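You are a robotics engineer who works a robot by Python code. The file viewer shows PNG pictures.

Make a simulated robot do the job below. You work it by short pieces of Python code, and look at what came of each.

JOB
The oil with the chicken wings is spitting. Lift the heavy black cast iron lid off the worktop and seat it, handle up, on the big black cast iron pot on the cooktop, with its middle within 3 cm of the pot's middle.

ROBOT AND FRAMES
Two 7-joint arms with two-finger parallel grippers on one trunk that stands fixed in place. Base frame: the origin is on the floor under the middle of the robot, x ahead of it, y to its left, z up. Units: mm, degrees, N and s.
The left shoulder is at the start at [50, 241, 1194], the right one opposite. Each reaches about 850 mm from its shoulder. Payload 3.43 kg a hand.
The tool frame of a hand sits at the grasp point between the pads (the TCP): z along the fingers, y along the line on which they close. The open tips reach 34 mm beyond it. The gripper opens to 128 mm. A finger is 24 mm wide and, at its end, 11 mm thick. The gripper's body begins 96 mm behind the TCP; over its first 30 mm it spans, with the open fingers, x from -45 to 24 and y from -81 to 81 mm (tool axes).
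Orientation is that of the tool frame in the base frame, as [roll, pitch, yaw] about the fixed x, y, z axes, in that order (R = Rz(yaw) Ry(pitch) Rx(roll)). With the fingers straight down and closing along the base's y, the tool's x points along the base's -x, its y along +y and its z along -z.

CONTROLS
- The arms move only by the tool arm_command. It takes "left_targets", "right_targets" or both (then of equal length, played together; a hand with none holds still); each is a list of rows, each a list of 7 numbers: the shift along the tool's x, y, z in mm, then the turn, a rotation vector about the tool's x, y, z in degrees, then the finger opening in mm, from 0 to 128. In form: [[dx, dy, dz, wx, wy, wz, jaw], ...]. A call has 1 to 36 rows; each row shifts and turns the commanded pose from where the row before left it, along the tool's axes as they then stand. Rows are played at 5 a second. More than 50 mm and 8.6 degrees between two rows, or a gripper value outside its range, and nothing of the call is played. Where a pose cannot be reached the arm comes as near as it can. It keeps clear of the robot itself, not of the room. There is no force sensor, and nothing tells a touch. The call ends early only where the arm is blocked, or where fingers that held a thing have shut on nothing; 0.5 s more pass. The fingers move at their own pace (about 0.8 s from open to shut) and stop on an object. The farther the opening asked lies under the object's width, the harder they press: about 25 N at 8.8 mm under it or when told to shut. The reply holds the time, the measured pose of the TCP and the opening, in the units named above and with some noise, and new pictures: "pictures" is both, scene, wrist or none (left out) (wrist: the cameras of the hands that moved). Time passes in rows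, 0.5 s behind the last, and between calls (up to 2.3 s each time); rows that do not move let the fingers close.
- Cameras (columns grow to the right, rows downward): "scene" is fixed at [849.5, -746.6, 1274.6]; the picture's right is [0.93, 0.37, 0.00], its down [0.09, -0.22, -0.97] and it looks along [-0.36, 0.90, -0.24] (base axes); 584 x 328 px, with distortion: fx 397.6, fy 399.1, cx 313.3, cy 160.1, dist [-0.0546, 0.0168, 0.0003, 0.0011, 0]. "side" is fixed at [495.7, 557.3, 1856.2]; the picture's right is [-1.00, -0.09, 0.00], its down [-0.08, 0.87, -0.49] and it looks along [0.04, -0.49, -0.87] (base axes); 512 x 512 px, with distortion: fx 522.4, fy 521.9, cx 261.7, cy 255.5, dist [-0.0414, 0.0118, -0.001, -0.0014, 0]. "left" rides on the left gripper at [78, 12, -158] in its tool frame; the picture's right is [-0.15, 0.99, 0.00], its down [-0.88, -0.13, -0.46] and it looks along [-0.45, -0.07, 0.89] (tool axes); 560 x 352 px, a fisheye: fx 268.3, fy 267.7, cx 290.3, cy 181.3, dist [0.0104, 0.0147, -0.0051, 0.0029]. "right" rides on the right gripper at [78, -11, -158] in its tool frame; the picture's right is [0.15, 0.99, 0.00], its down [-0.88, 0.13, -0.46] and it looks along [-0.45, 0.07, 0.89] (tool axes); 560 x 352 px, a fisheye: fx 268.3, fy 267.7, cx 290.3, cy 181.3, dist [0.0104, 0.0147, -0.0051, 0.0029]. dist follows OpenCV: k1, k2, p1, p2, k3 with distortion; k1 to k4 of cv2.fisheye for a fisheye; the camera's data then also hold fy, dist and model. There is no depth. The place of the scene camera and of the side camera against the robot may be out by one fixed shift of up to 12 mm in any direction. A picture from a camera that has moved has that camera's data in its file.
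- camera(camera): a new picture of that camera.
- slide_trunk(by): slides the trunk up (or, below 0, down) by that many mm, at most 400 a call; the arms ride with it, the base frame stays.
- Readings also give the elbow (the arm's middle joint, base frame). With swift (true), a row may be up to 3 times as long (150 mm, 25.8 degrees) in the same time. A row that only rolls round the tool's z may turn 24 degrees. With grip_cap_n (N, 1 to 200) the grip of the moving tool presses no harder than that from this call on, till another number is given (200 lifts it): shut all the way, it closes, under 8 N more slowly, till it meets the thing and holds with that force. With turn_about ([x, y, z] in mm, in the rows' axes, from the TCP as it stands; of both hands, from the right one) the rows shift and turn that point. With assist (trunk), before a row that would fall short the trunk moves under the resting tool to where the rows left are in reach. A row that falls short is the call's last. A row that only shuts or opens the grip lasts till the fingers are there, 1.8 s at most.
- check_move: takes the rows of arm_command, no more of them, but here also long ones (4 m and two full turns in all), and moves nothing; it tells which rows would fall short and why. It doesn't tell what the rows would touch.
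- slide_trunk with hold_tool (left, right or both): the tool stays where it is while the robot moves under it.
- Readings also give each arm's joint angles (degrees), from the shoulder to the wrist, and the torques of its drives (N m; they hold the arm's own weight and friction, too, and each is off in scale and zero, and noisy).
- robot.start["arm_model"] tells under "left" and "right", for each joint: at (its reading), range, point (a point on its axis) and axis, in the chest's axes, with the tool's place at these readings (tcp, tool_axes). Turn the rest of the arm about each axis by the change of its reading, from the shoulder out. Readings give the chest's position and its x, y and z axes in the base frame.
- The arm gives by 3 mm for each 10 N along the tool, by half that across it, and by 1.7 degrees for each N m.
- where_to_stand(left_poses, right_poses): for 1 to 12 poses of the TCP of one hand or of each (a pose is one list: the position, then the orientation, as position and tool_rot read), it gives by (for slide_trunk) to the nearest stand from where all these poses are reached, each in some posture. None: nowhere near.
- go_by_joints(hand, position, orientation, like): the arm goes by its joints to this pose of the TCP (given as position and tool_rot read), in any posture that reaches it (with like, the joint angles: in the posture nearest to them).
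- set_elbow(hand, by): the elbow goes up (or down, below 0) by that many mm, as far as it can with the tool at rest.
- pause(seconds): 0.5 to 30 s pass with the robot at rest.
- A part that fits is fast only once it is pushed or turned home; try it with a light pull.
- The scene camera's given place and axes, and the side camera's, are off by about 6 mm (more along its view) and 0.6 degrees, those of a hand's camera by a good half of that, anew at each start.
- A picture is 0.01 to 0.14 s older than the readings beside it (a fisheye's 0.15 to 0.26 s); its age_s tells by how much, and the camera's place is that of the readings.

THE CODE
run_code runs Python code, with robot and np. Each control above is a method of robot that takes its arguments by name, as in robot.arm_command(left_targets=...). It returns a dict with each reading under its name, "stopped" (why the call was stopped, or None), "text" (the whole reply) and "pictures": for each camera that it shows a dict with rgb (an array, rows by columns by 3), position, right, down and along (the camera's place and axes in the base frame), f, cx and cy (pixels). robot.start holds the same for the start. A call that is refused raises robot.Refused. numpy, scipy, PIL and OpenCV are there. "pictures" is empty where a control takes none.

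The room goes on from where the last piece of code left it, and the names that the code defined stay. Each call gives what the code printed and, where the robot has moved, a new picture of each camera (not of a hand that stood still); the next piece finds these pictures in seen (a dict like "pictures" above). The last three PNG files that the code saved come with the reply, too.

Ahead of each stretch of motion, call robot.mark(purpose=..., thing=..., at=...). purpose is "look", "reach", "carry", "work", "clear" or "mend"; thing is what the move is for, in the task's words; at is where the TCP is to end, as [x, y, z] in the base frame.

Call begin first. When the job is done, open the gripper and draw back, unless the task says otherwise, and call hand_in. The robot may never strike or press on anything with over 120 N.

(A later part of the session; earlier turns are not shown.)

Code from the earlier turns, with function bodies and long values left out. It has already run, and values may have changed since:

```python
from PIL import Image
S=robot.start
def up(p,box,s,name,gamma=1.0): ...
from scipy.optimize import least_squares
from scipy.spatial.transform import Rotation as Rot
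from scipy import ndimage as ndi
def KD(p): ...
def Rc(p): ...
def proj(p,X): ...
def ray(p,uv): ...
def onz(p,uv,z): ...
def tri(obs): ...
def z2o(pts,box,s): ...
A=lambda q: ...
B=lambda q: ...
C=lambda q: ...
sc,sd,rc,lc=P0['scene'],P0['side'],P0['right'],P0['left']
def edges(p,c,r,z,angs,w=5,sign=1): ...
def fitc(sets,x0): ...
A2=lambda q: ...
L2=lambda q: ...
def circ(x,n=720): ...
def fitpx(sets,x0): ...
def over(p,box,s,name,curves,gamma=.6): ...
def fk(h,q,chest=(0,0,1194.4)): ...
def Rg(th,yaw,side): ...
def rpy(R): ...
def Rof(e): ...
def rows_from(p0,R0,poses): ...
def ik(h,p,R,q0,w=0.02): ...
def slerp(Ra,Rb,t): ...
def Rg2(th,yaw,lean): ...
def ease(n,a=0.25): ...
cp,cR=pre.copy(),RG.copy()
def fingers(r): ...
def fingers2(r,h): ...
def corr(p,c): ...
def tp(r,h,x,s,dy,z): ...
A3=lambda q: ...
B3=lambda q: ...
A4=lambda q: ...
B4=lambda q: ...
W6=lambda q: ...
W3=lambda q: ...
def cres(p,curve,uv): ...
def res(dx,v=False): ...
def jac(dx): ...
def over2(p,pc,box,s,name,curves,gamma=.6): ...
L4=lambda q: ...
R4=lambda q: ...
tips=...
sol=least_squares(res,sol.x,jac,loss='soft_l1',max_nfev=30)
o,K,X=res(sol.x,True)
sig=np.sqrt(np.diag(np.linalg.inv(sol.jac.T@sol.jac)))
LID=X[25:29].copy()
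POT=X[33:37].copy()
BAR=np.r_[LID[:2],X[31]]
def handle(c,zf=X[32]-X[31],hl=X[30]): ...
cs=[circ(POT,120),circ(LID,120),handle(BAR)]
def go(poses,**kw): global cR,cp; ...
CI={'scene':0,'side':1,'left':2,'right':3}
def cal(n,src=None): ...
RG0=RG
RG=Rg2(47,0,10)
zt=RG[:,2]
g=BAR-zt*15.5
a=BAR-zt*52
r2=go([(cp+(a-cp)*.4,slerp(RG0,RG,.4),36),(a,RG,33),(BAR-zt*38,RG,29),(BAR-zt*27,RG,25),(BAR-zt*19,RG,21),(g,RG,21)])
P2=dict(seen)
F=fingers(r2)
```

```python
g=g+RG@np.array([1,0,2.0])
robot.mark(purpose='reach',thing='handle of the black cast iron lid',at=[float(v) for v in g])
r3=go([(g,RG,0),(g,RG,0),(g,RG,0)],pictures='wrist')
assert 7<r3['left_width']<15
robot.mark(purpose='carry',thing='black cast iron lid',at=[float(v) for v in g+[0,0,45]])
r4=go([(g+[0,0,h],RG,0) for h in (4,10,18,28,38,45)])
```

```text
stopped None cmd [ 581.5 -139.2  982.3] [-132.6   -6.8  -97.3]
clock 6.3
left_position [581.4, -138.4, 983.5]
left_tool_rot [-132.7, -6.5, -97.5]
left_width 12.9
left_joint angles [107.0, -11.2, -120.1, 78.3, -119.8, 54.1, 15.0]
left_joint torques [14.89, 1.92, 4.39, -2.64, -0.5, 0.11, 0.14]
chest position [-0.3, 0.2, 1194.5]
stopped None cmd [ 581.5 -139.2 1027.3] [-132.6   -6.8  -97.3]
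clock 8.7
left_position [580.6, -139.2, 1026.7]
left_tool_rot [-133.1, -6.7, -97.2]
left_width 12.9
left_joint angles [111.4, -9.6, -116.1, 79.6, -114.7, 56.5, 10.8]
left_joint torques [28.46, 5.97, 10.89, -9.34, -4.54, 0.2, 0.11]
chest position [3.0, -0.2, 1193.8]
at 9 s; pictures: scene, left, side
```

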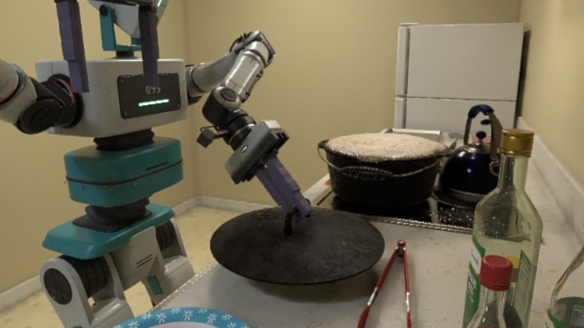

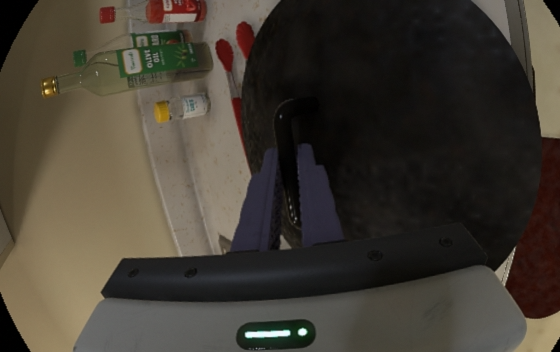

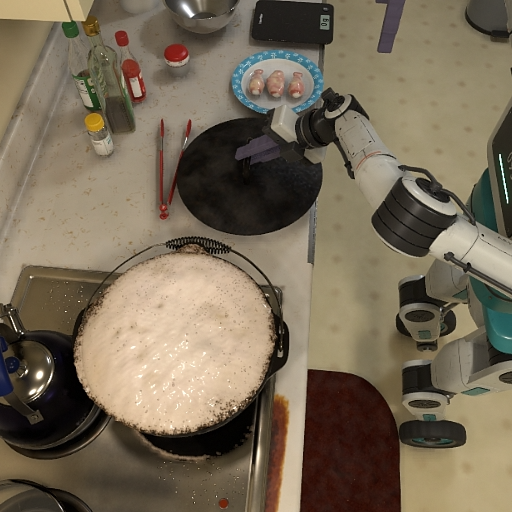

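```python
P4=dict(seen)
def circ5(x,n=720,r=None):
    r=r or LID[3];a=np.linspace(0,2*np.pi,n)
    return np.c_[r*np.cos(a),r*np.sin(a),np.zeros(n)]@Rot.from_rotvec(np.radians([x[3],x[4],0])).as_matrix().T+x[:3]
def edges5(p,x,w=4,n=73,thr=12,dark=60):
    g_=p['rgb'].astype(float).mean(2);Q=proj(p,circ5(x,n));c=proj(p,x[:3])[0];out=[]
    for i in range(n-1):
        t=Q[i+1]-Q[i-1 if i else n-2];nn=np.array([t[1],-t[0]]);nn/=np.linalg.norm(nn)
        if nn@(Q[i]-c)<0:nn=-nn
        s=np.arange(-w,w+.01,.1);pp=Q[i]+s[:,None]*nn
        if pp.min()<1 or pp[:,0].max()>g_.shape[1]-2 or pp[:,1].max()>g_.shape[0]-2: continue
        v=ndi.map_coordinates(g_,[pp[:,1],pp[:,0]],order=1);dv=ndi.gaussian_filter1d(v,5,order=1);k=np.argmax(dv)
        if dv[k]*10>thr and 3<k<len(s)-4 and v[0]<dark: out.append(pp[k])
    return np.array(out)
def fitlid(x0_,src=None,names=('scene','side','left')):
    x=np.array(x0_,float)
    for w in (6,3):
        sets=[(cal(n,src),edges5(cal(n,src),x,w)) for n in names];sets=[s for s in sets if len(s[1])]
        f=lambda d:np.concatenate([cres(p,circ5(x+d),u) for p,u in sets])
        r=least_squares(f,np.zeros(5),lambda d:np.array([(f(d+e*.01)-f(d))/.01 for e in np.eye(5)]).T,loss='cauchy',f_scale=.7);x=x+r.x
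    return x,np.median(abs(r.fun)),[len(s[1]) for s in sets]
l2=fitlid(np.r_[LID[:3],0,0],P2);print(l2)
l4=fitlid(np.r_[LID[:3]+[-2,0,42],0,0],P4);print(l4)
print('lid - tcp before',l2[0][:3]-r3['left_position'],'after',l4[0][:3]-r4['left_position'])
over(cal('scene'),(195,180,405,310),6,'a.png',[circ5(l4[0],60)],0.5)
off=l4[0][:3]-cp
seat=np.r_[POT[:2],POT[2]+2]-off
hov=seat+[0,0,35];print('seat',seat,'hover',hov)
from scipy.interpolate import BSpline
ctrl=np.array([cp,cp+[0,0,70],[cp[0]+5,cp[1]+10,hov[2]+22],[cp[0]+30,cp[1]+150,hov[2]+22],[hov[0]-2,hov[1]-10,hov[2]+25],hov])
sp=BSpline([0,0,0,0,1/3,2/3,1,1,1,1],ctrl,3)(np.linspace(0,1,500));sl=np.r_[0,np.cumsum(np.linalg.norm(np.diff(sp,axis=0),axis=1))]
path=np.array([[np.interp(s*sl[-1],sl,sp[:,k]) for k in range(3)] for s in ease(24,.3)])
for p in path: print(p,'rim z',round((p+off)[2]),'gap to pot',round(np.linalg.norm((p+off)[:2]-POT[:2])-315))
print(robot.check_move(left_targets=rows_from(cp,cR,[(p,RG,0) for p in path]+[(seat,RG,0)]))['text'])
```

```text
(array([ 591.6, -140.9,  917.3,    0.2,   -0. ]), np.float64(0.3113600537355533), [66, 60, 24])
(array([ 588.5, -141.2,  961.6,   -0.5,    0.7]), np.float64(0.32373035235759057), [45, 59, 24])
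lid - tcp before [ 10.2  -2.5 -66.2] after [  7.9  -2.  -65.1]
seat [ 649.8  274.5 1117.6] hover [ 649.8  274.5 1152.6]
[ 581.5 -139.2 1029.5] rim z 964 gap to pot 104
[ 581.5 -139.2 1036.1] rim z 970 gap to pot 104
[ 581.6 -139.1 1047.1] rim z 981 gap to pot 104
[ 581.8 -138.6 1062.5] rim z 997 gap to pot 104
[ 582.2 -137.4 1082.2] rim z 1016 gap to pot 102
[ 583.2 -134.3 1106.2] rim z 1040 gap to pot 99
[ 585.4 -126.  1133.3] rim z 1068 gap to pot 91
[ 589.9 -106.  1157. ] rim z 1091 gap to pot 70
[ 595.5  -77.1 1168.4] rim z 1103 gap to pot 41
[ 600.9  -46.3 1172.7] rim z 1107 gap to pot 9
[ 606.1  -15.1 1174.4] rim z 1109 gap to pot -22
[ 611.    16.2 1175. ] rim z 1109 gap to pot -54
[ 615.9   47.5 1175.3] rim z 1110 gap to pot -85
[ 620.6   78.8 1175.6] rim z 1110 gap to pot -117
[ 625.3  110.1 1175.7] rim z 1110 gap to pot -149
[ 629.9  141.4 1175.4] rim z 1110 gap to pot -180
[ 634.6  172.8 1174.5] rim z 1109 gap to pot -212
[ 638.7  201.  1173. ] rim z 1107 gap to pot -241
[ 642.2  224.8 1170.6] rim z 1105 gap to pot -265
[ 645.1  244.1 1167.5] rim z 1102 gap to pot -284
[ 647.3  258.9 1163.6] rim z 1098 gap to pot -299
[ 648.8  268.7 1159. ] rim z 1093 gap to pot -309
[ 649.6  273.4 1154.5] rim z 1089 gap to pot -314
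[ 649.8  274.5 1152.6] rim z 1087 gap to pot -315
every row is in reach
at 9 s; pictures: scene, side, a.png
```

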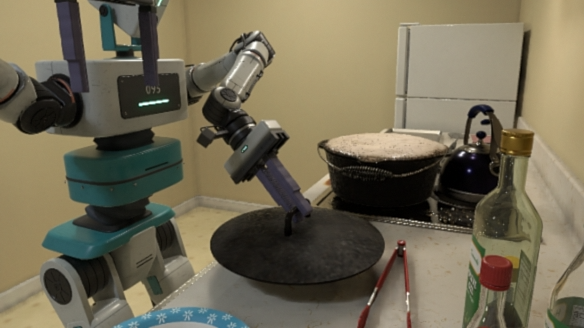

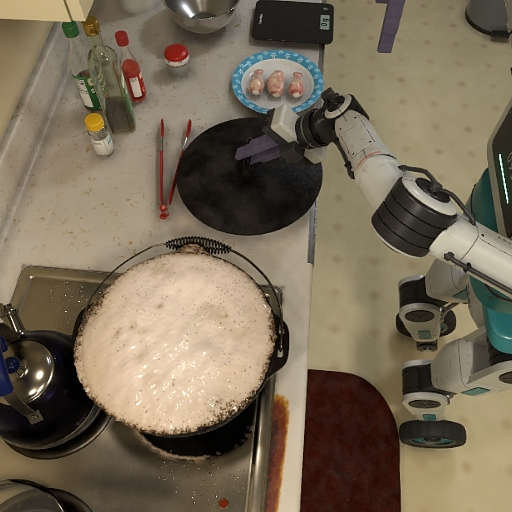

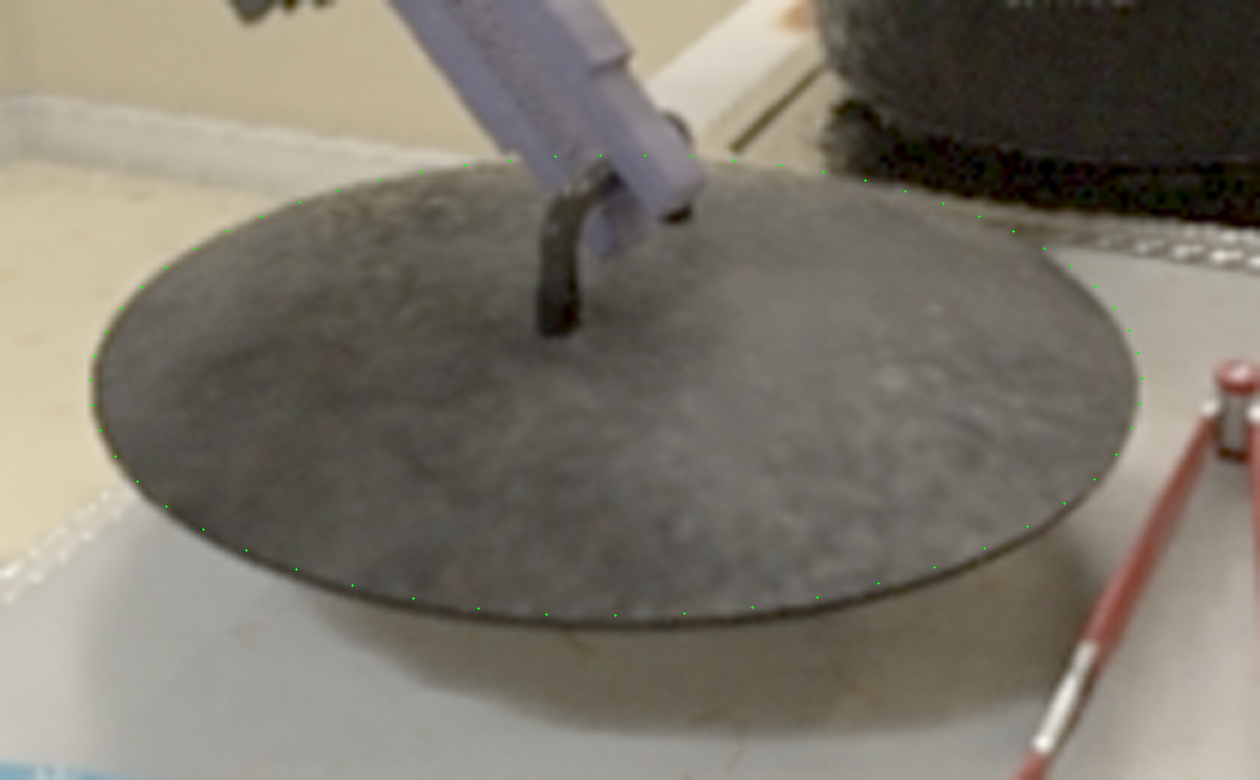

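```python
robot.mark(purpose='carry',thing='black cast iron lid onto the big black cast iron pot',at=[float(v) for v in seat])
r5=go([(p,RG,0) for p in path])
```

```text
stopped None cmd [ 649.8  274.5 1152.6] [-132.6   -6.8  -97.3]
clock 13.7
left_position [650.4, 277.8, 1149.5]
left_tool_rot [-133.4, -6.4, -96.7]
left_width 12.9
left_joint angles [121.5, 52.6, -112.6, 92.3, -93.8, 50.1, -49.8]
left_joint torques [29.12, -3.51, 18.0, -6.12, -2.16, -4.34, 0.06]
chest position [3.4, 2.4, 1193.3]
at 14 s; pictures: scene, left, side
```

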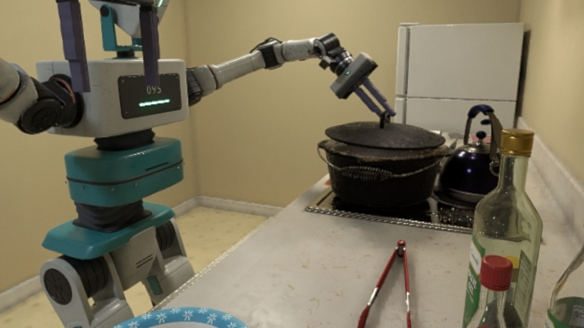

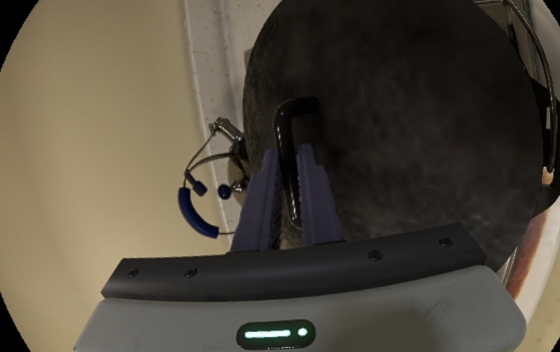

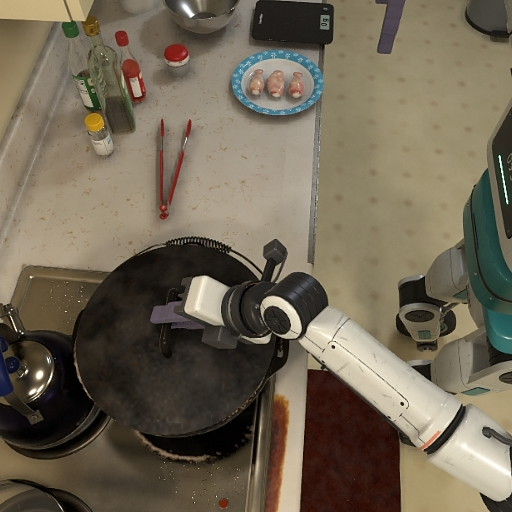

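```python
P5=dict(seen)
l5=fitlid(np.r_[np.array(r5['left_position'])+[7.5,-2,-65],0,0.7],P5);print(l5,POT)
cs=[circ5(l5[0],70),circ(POT,200)]
over(cal('scene'),(305,90,475,215),7,'a.png',cs,0.5)
over(cal('side'),(55,220,305,460),4,'b.png',cs,0.5)
over(cal('left'),(400,0,560,270),4,'c.png',cs,0.5)
```

```text
(array([ 660.7,  270.9, 1083.8,    2.2,    1.9]), np.float64(0.3936370282047633), [45, 39, 15]) [ 656.8  272.5 1049.8  157.8]
at 14 s; pictures: a.png, b.png, c.png
```

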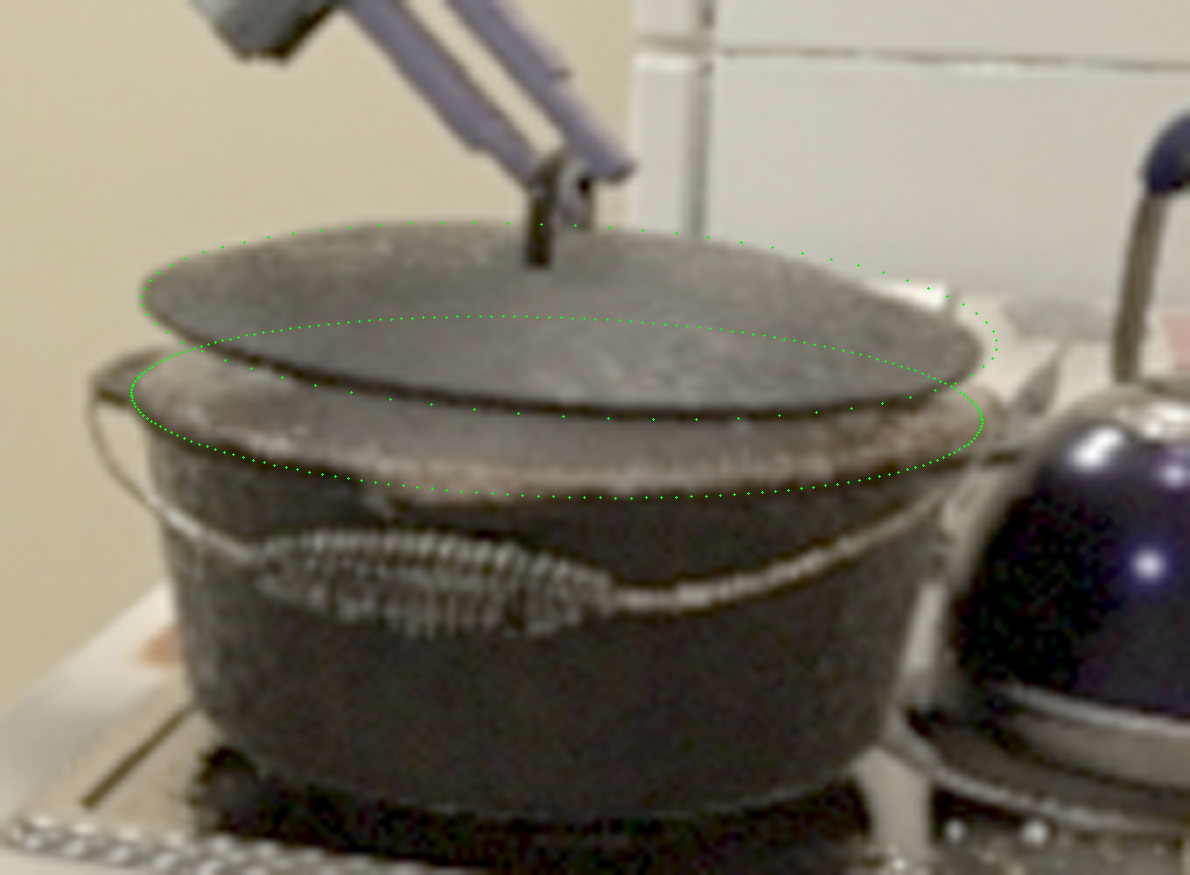

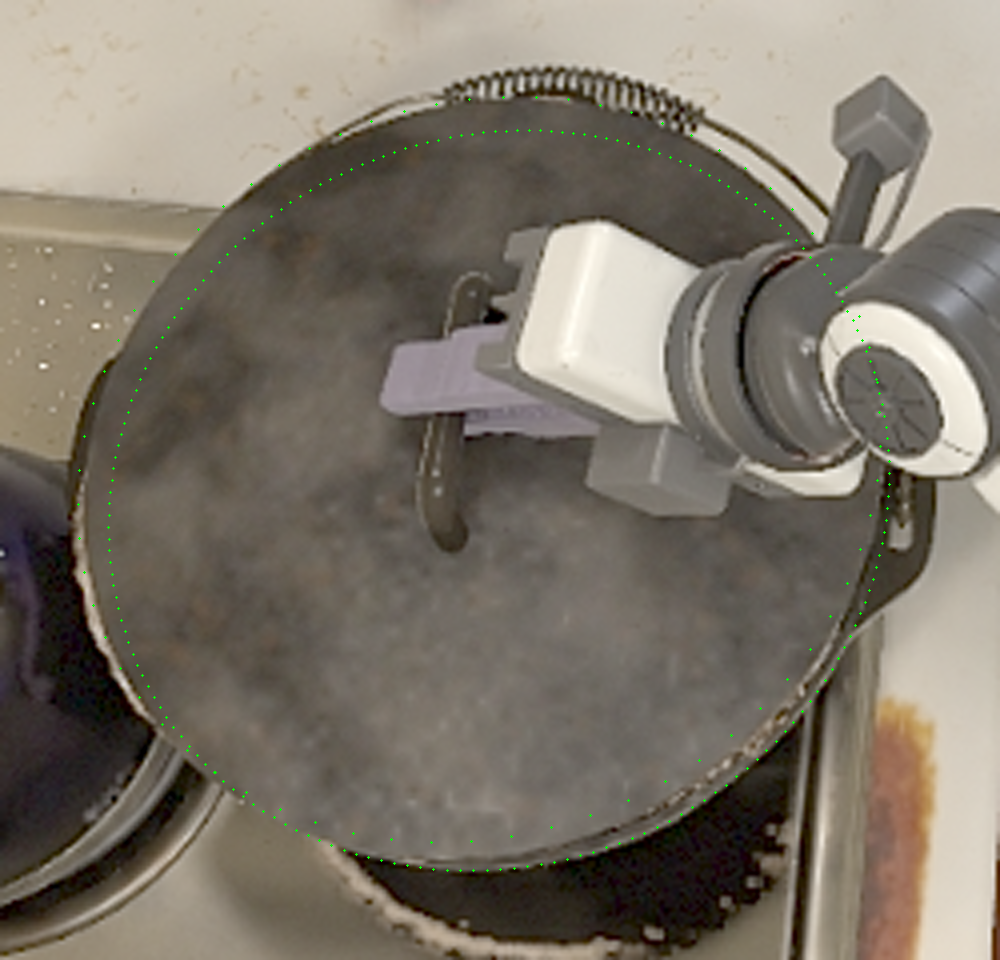

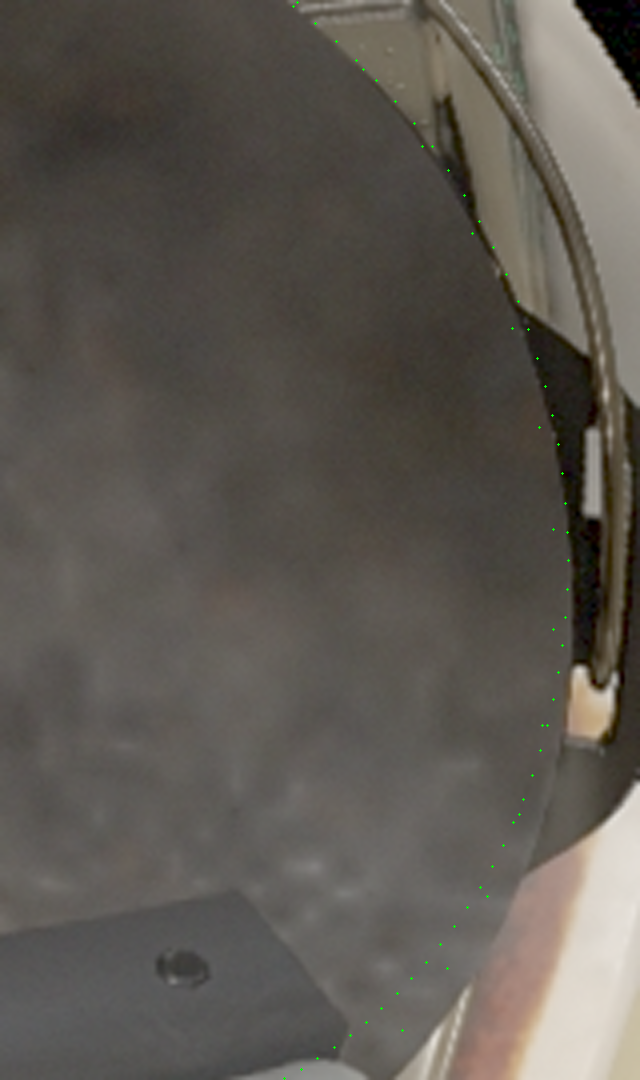

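```python
A5=lambda q:z2o(q,(305,90),7);B5=lambda q:z2o(q,(55,220),4);W5=lambda q:z2o(q,(400,0),4)
sets=[(cal('scene',P5),A5([(141,303),(200,346),(330,384),(500,410),(700,419),(870,404),(950,383),(981,352)])),
(cal('side',P5),B5([(85,520),(112,650),(180,755),(260,815),(420,858),(560,848),(700,785),(815,668),(880,500),(760,180),(520,97),(330,146),(222,210),(140,310)])),
(cal('left',P5),W5([(310,22),(415,125),(498,275),(570,690),(510,905),(465,992),(410,1065)]))]
x=np.array([657,275,1084,0,1.]);f=lambda d:np.concatenate([cres(p,circ5(x+d),u) for p,u in sets])
rr=least_squares(f,np.zeros(5),lambda d:np.array([(f(d+e*.01)-f(d))/.01 for e in np.eye(5)]).T,loss='soft_l1');l5m=x+rr.x;print(l5m,rr.fun)
R4_,R5_=Rof(r4['left_tool_rot']),Rof(r5['left_tool_rot'])
print('from hand',np.array(r5['left_position'])+R5_@R4_.T@(l4[0][:3]-r4['left_position']),Rot.from_matrix(R5_@R4_.T).as_rotvec(degrees=True)+[l4[0][3],l4[0][4],0])
# pot axis from wall silhouettes
k=cal('scene',P5)
for a,b in (((152,470),(940,500)),((178,640),(905,675))):
    d=ray(k,A5([a,b]))[:,:2];d/=np.linalg.norm(d,axis=1,keepdims=True);m=d.sum(0);m/=np.linalg.norm(m)
    print('axis x at y=272.5',k['position'][0]+m[0]/m[1]*(272.5-k['position'][1]))
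```

```text
[ 657.3  276.  1083.2    1.5    2.1] [ 0.2 -0.2 -0.5 -0.8 -1.  -0.7 -0.6  0.6  0.2  0.2 -0.5 -0.6  0.1 -0.8 -0.9  0.   0.9 -0.8 -2.1 -1.  -2.4 -1.6  0.6 -1.1  0.5 -0.3  0.2 -0.4 -0.5]
from hand [ 658.   276.3 1084.3] [-0.2  1.   0.5]
axis x at y=272.5 654.6064402335887
axis x at y=272.5 655.9859348323055
at 14 s; pictures: none, as the robot has not moved
```

```python
h0=cp.copy();seat=h0+[-1,-3,-34]
robot.mark(purpose='carry',thing='black cast iron lid onto the big black cast iron pot',at=[float(v) for v in seat])
r6=go([(h0+[-1*s,-3*s,-d],RG,0) for s,d in ((.3,4),(.7,11),(1,18),(1,23),(1,27),(1,30),(1,32),(1,34))])
```

```text
stopped None cmd [ 648.8  271.5 1118.6] [-132.6   -6.8  -97.3]
clock 15.6
left_position [647.9, 272.9, 1122.5]
left_tool_rot [-132.9, -6.5, -97.0]
left_width 12.9
left_joint angles [119.5, 53.3, -114.5, 94.7, -98.0, 46.6, -46.4]
left_joint torques [22.99, -4.11, 14.34, -3.91, -1.61, -3.75, 0.06]
chest position [1.2, -0.1, 1193.8]
at 16 s; pictures: scene, left, side
```

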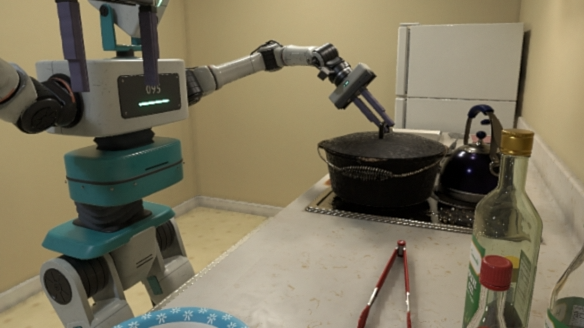

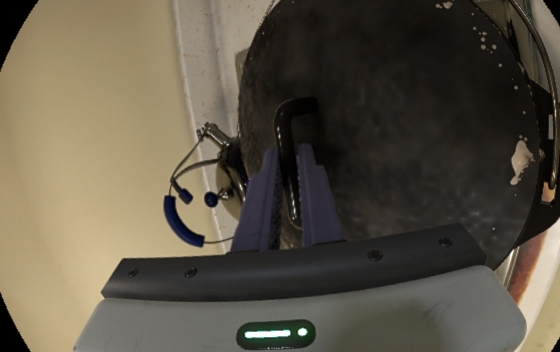

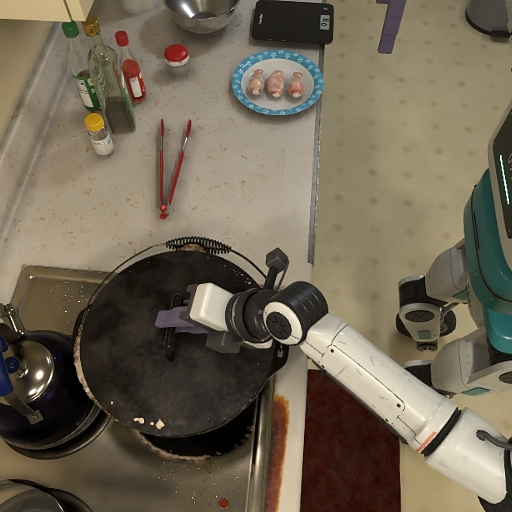

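```python
P6=dict(seen);R6_=Rof(r6['left_tool_rot'])
print('from hand',np.array(r6['left_position'])+R6_@R4_.T@(l4[0][:3]-r4['left_position']))
up(P6['scene'],(305,100,475,215),7,'a.png',0.45)
up(P6['side'],(55,220,305,460),4,'b.png',0.5)
up(P6['left'],(200,0,560,270),3,'c.png',0.5)
```

```text
from hand [ 656.1  271.2 1057.4]
at 16 s; pictures: a.png, b.png, c.png
```

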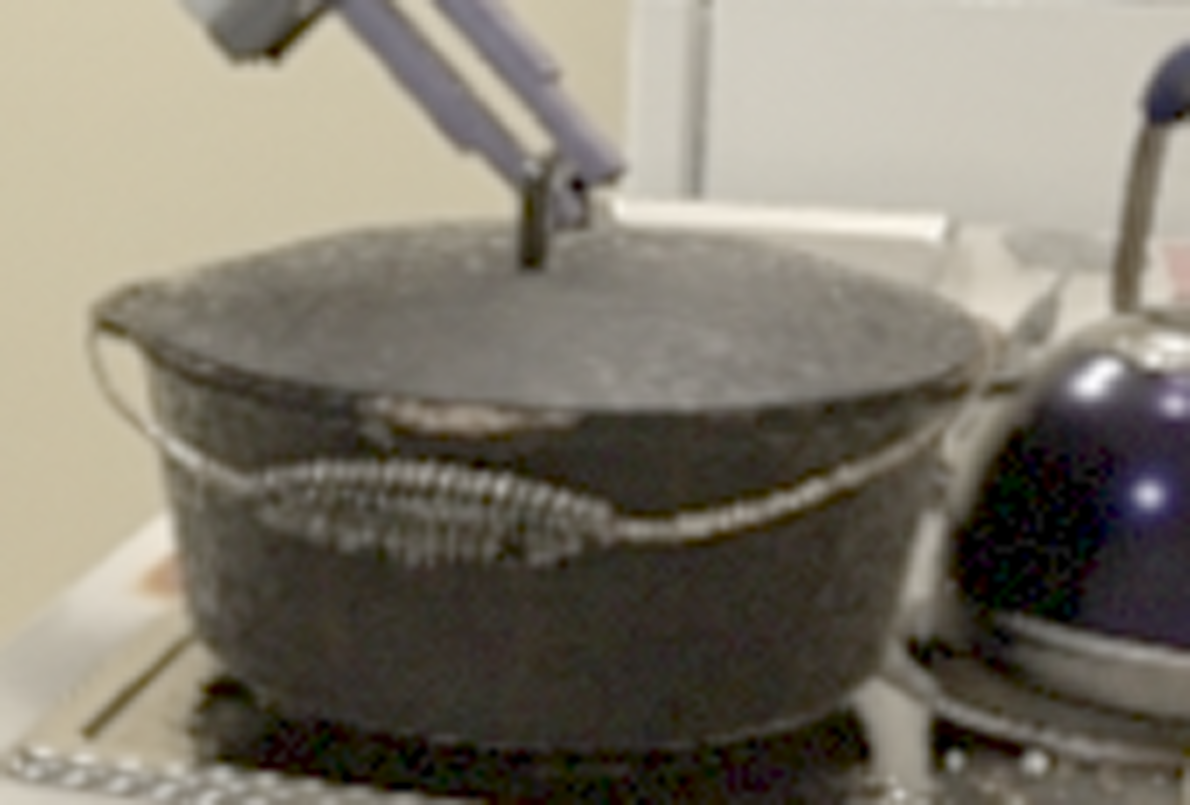

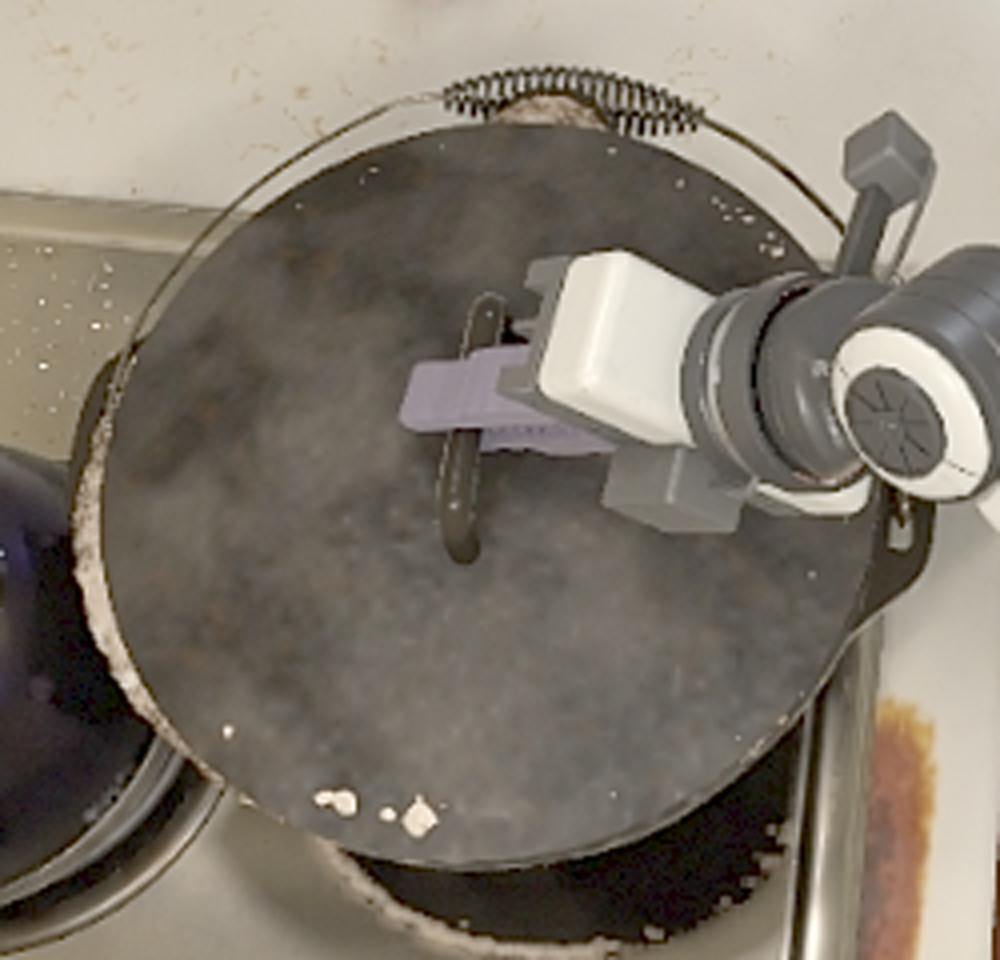

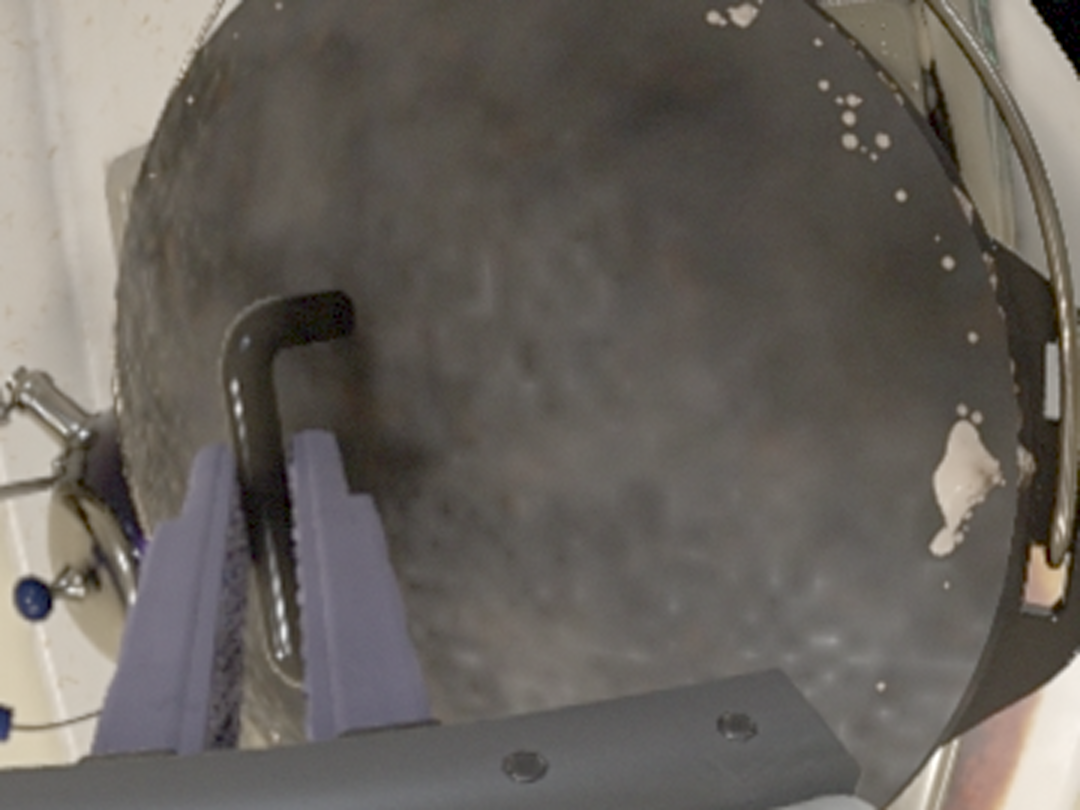

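```python
b=cp+[-0.5,0.5,3]
ps=[(cp+[0,0,1.5],RG,21),(b,RG,21),(b,RG,21)]+[(b-zt*d,RG,j) for d,j in ((5,21),(14,25),(28,32),(48,45),(75,62),(105,80),(132,95),(150,100),(160,100))]
ck=robot.check_move(left_targets=rows_from(cp,cR,ps))['text'];print(ck)
if 'every row' in ck:
    robot.mark(purpose='clear',thing='black cast iron lid',at=[float(v) for v in ps[-1][0]])
    r7=go(ps)
```

```text
every row is in reach
stopped None cmd [ 533.   299.8 1229. ] [-132.6   -6.8  -97.3]
clock 19.1
left_position [533.2, 301.5, 1230.6]
left_tool_rot [-132.5, -6.7, -97.6]
left_width 100.3
left_joint angles [136.7, 68.4, -107.9, 110.2, -88.6, 66.2, -50.2]
left_joint torques [9.21, -5.18, 5.59, -2.26, -0.39, -0.69, 0.05]
chest position [0.7, 0.8, 1194.1]
at 19 s; pictures: scene, left, side
```

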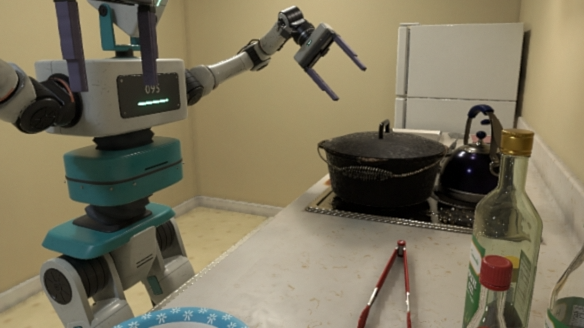

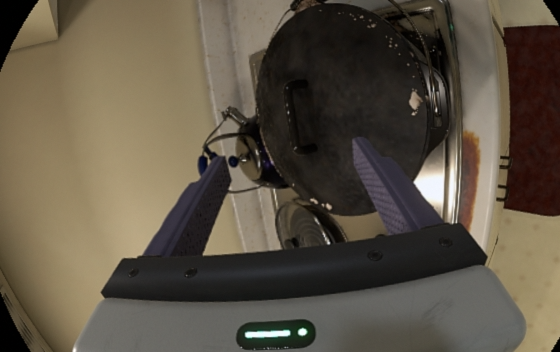

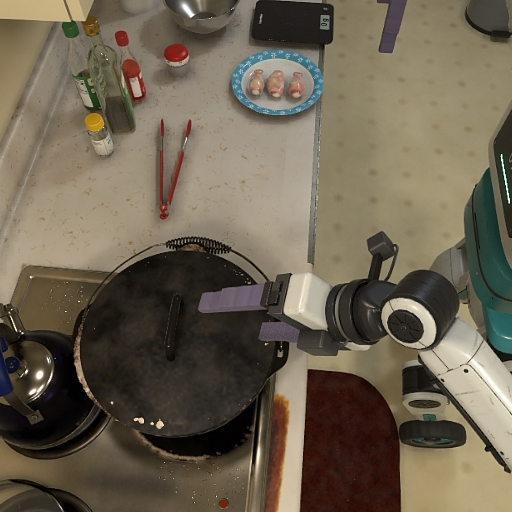

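```python
cs=[circ(np.r_[POT[:2],1056,LID[3]],120),handle(np.r_[POT[:2],1056+56.4])]
over(cal('scene'),(305,100,475,215),7,'a.png',cs,0.45)
over(cal('side'),(55,220,305,460),4,'b.png',cs,0.5)
d=np.abs(seen['side']['rgb'].astype(float)-sd['rgb']).mean(2)
Image.fromarray(np.clip(d*4,0,255).astype(np.uint8)).resize((768,768)).save('c.png')
```

```text
at 19 s; pictures: a.png, b.png, c.png
```

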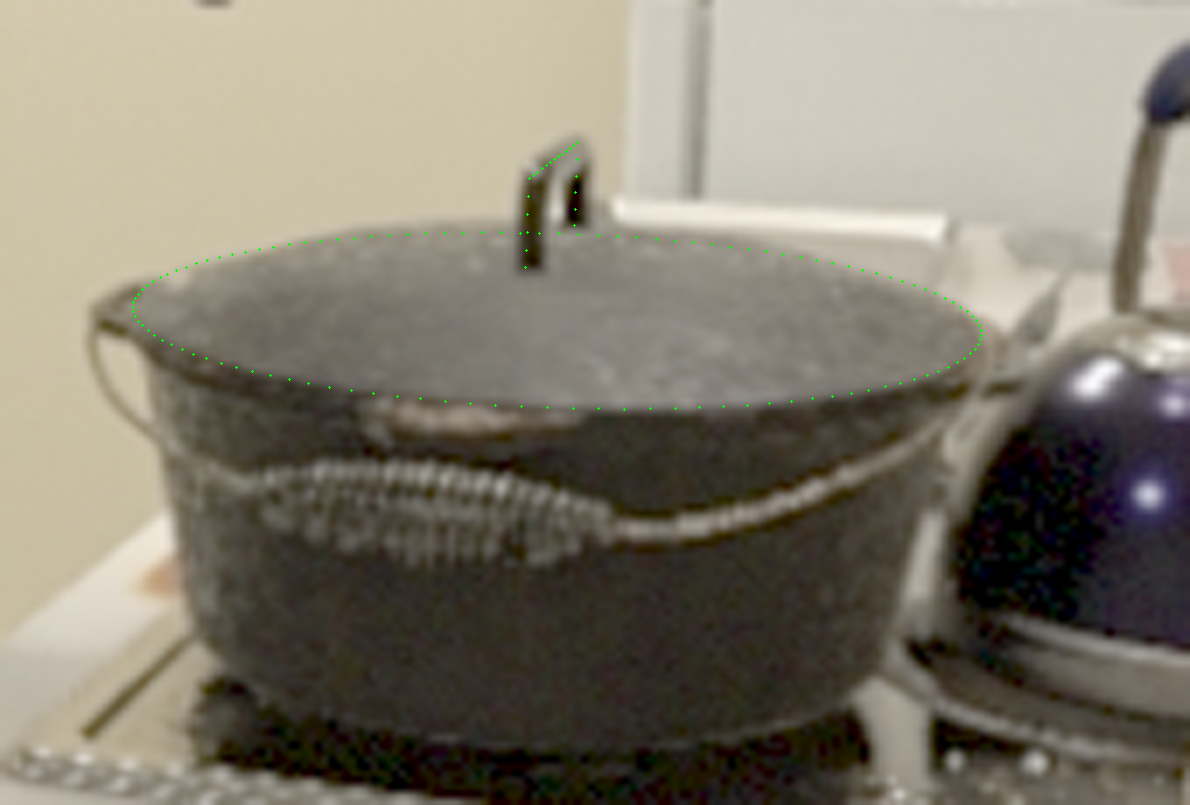

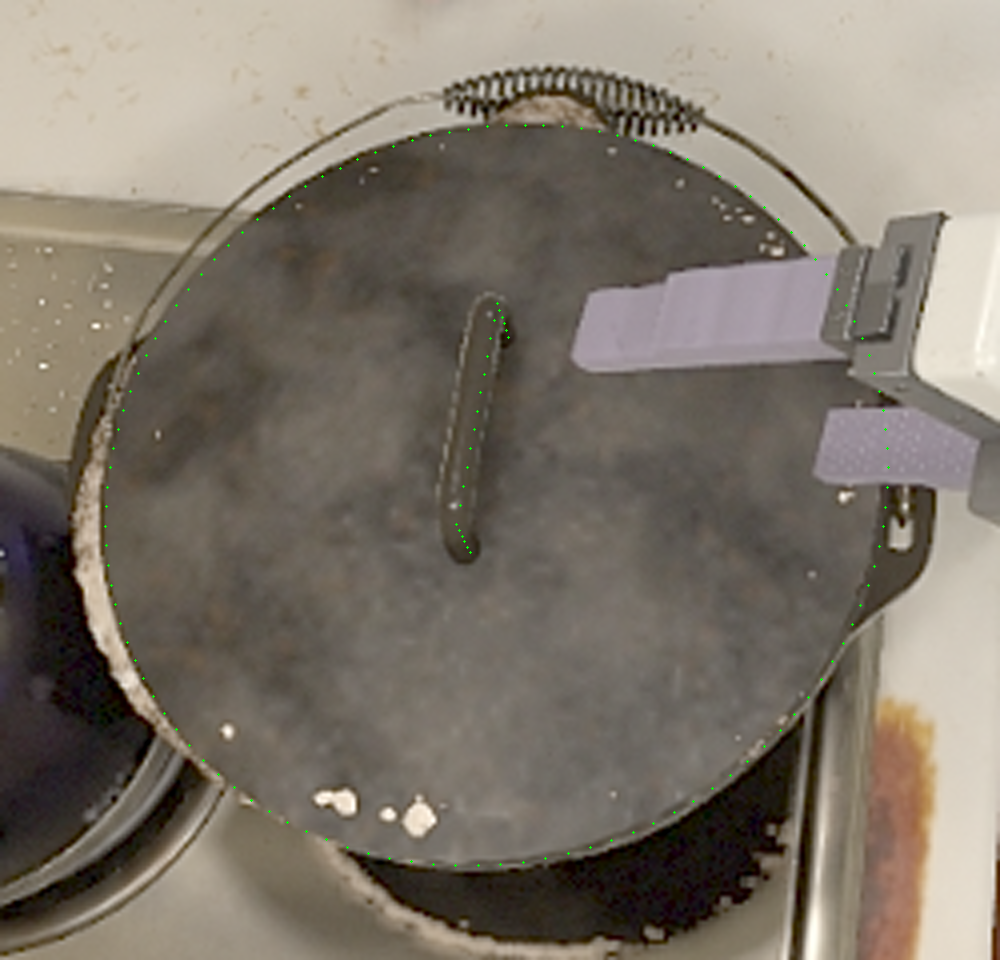

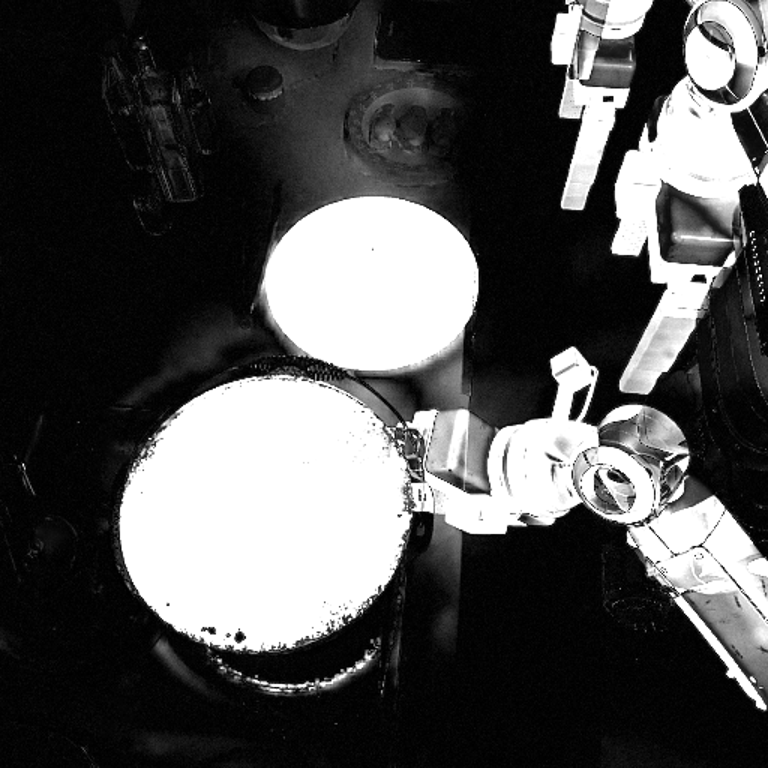

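Request:
hand_in()

```text
Handed in.
```

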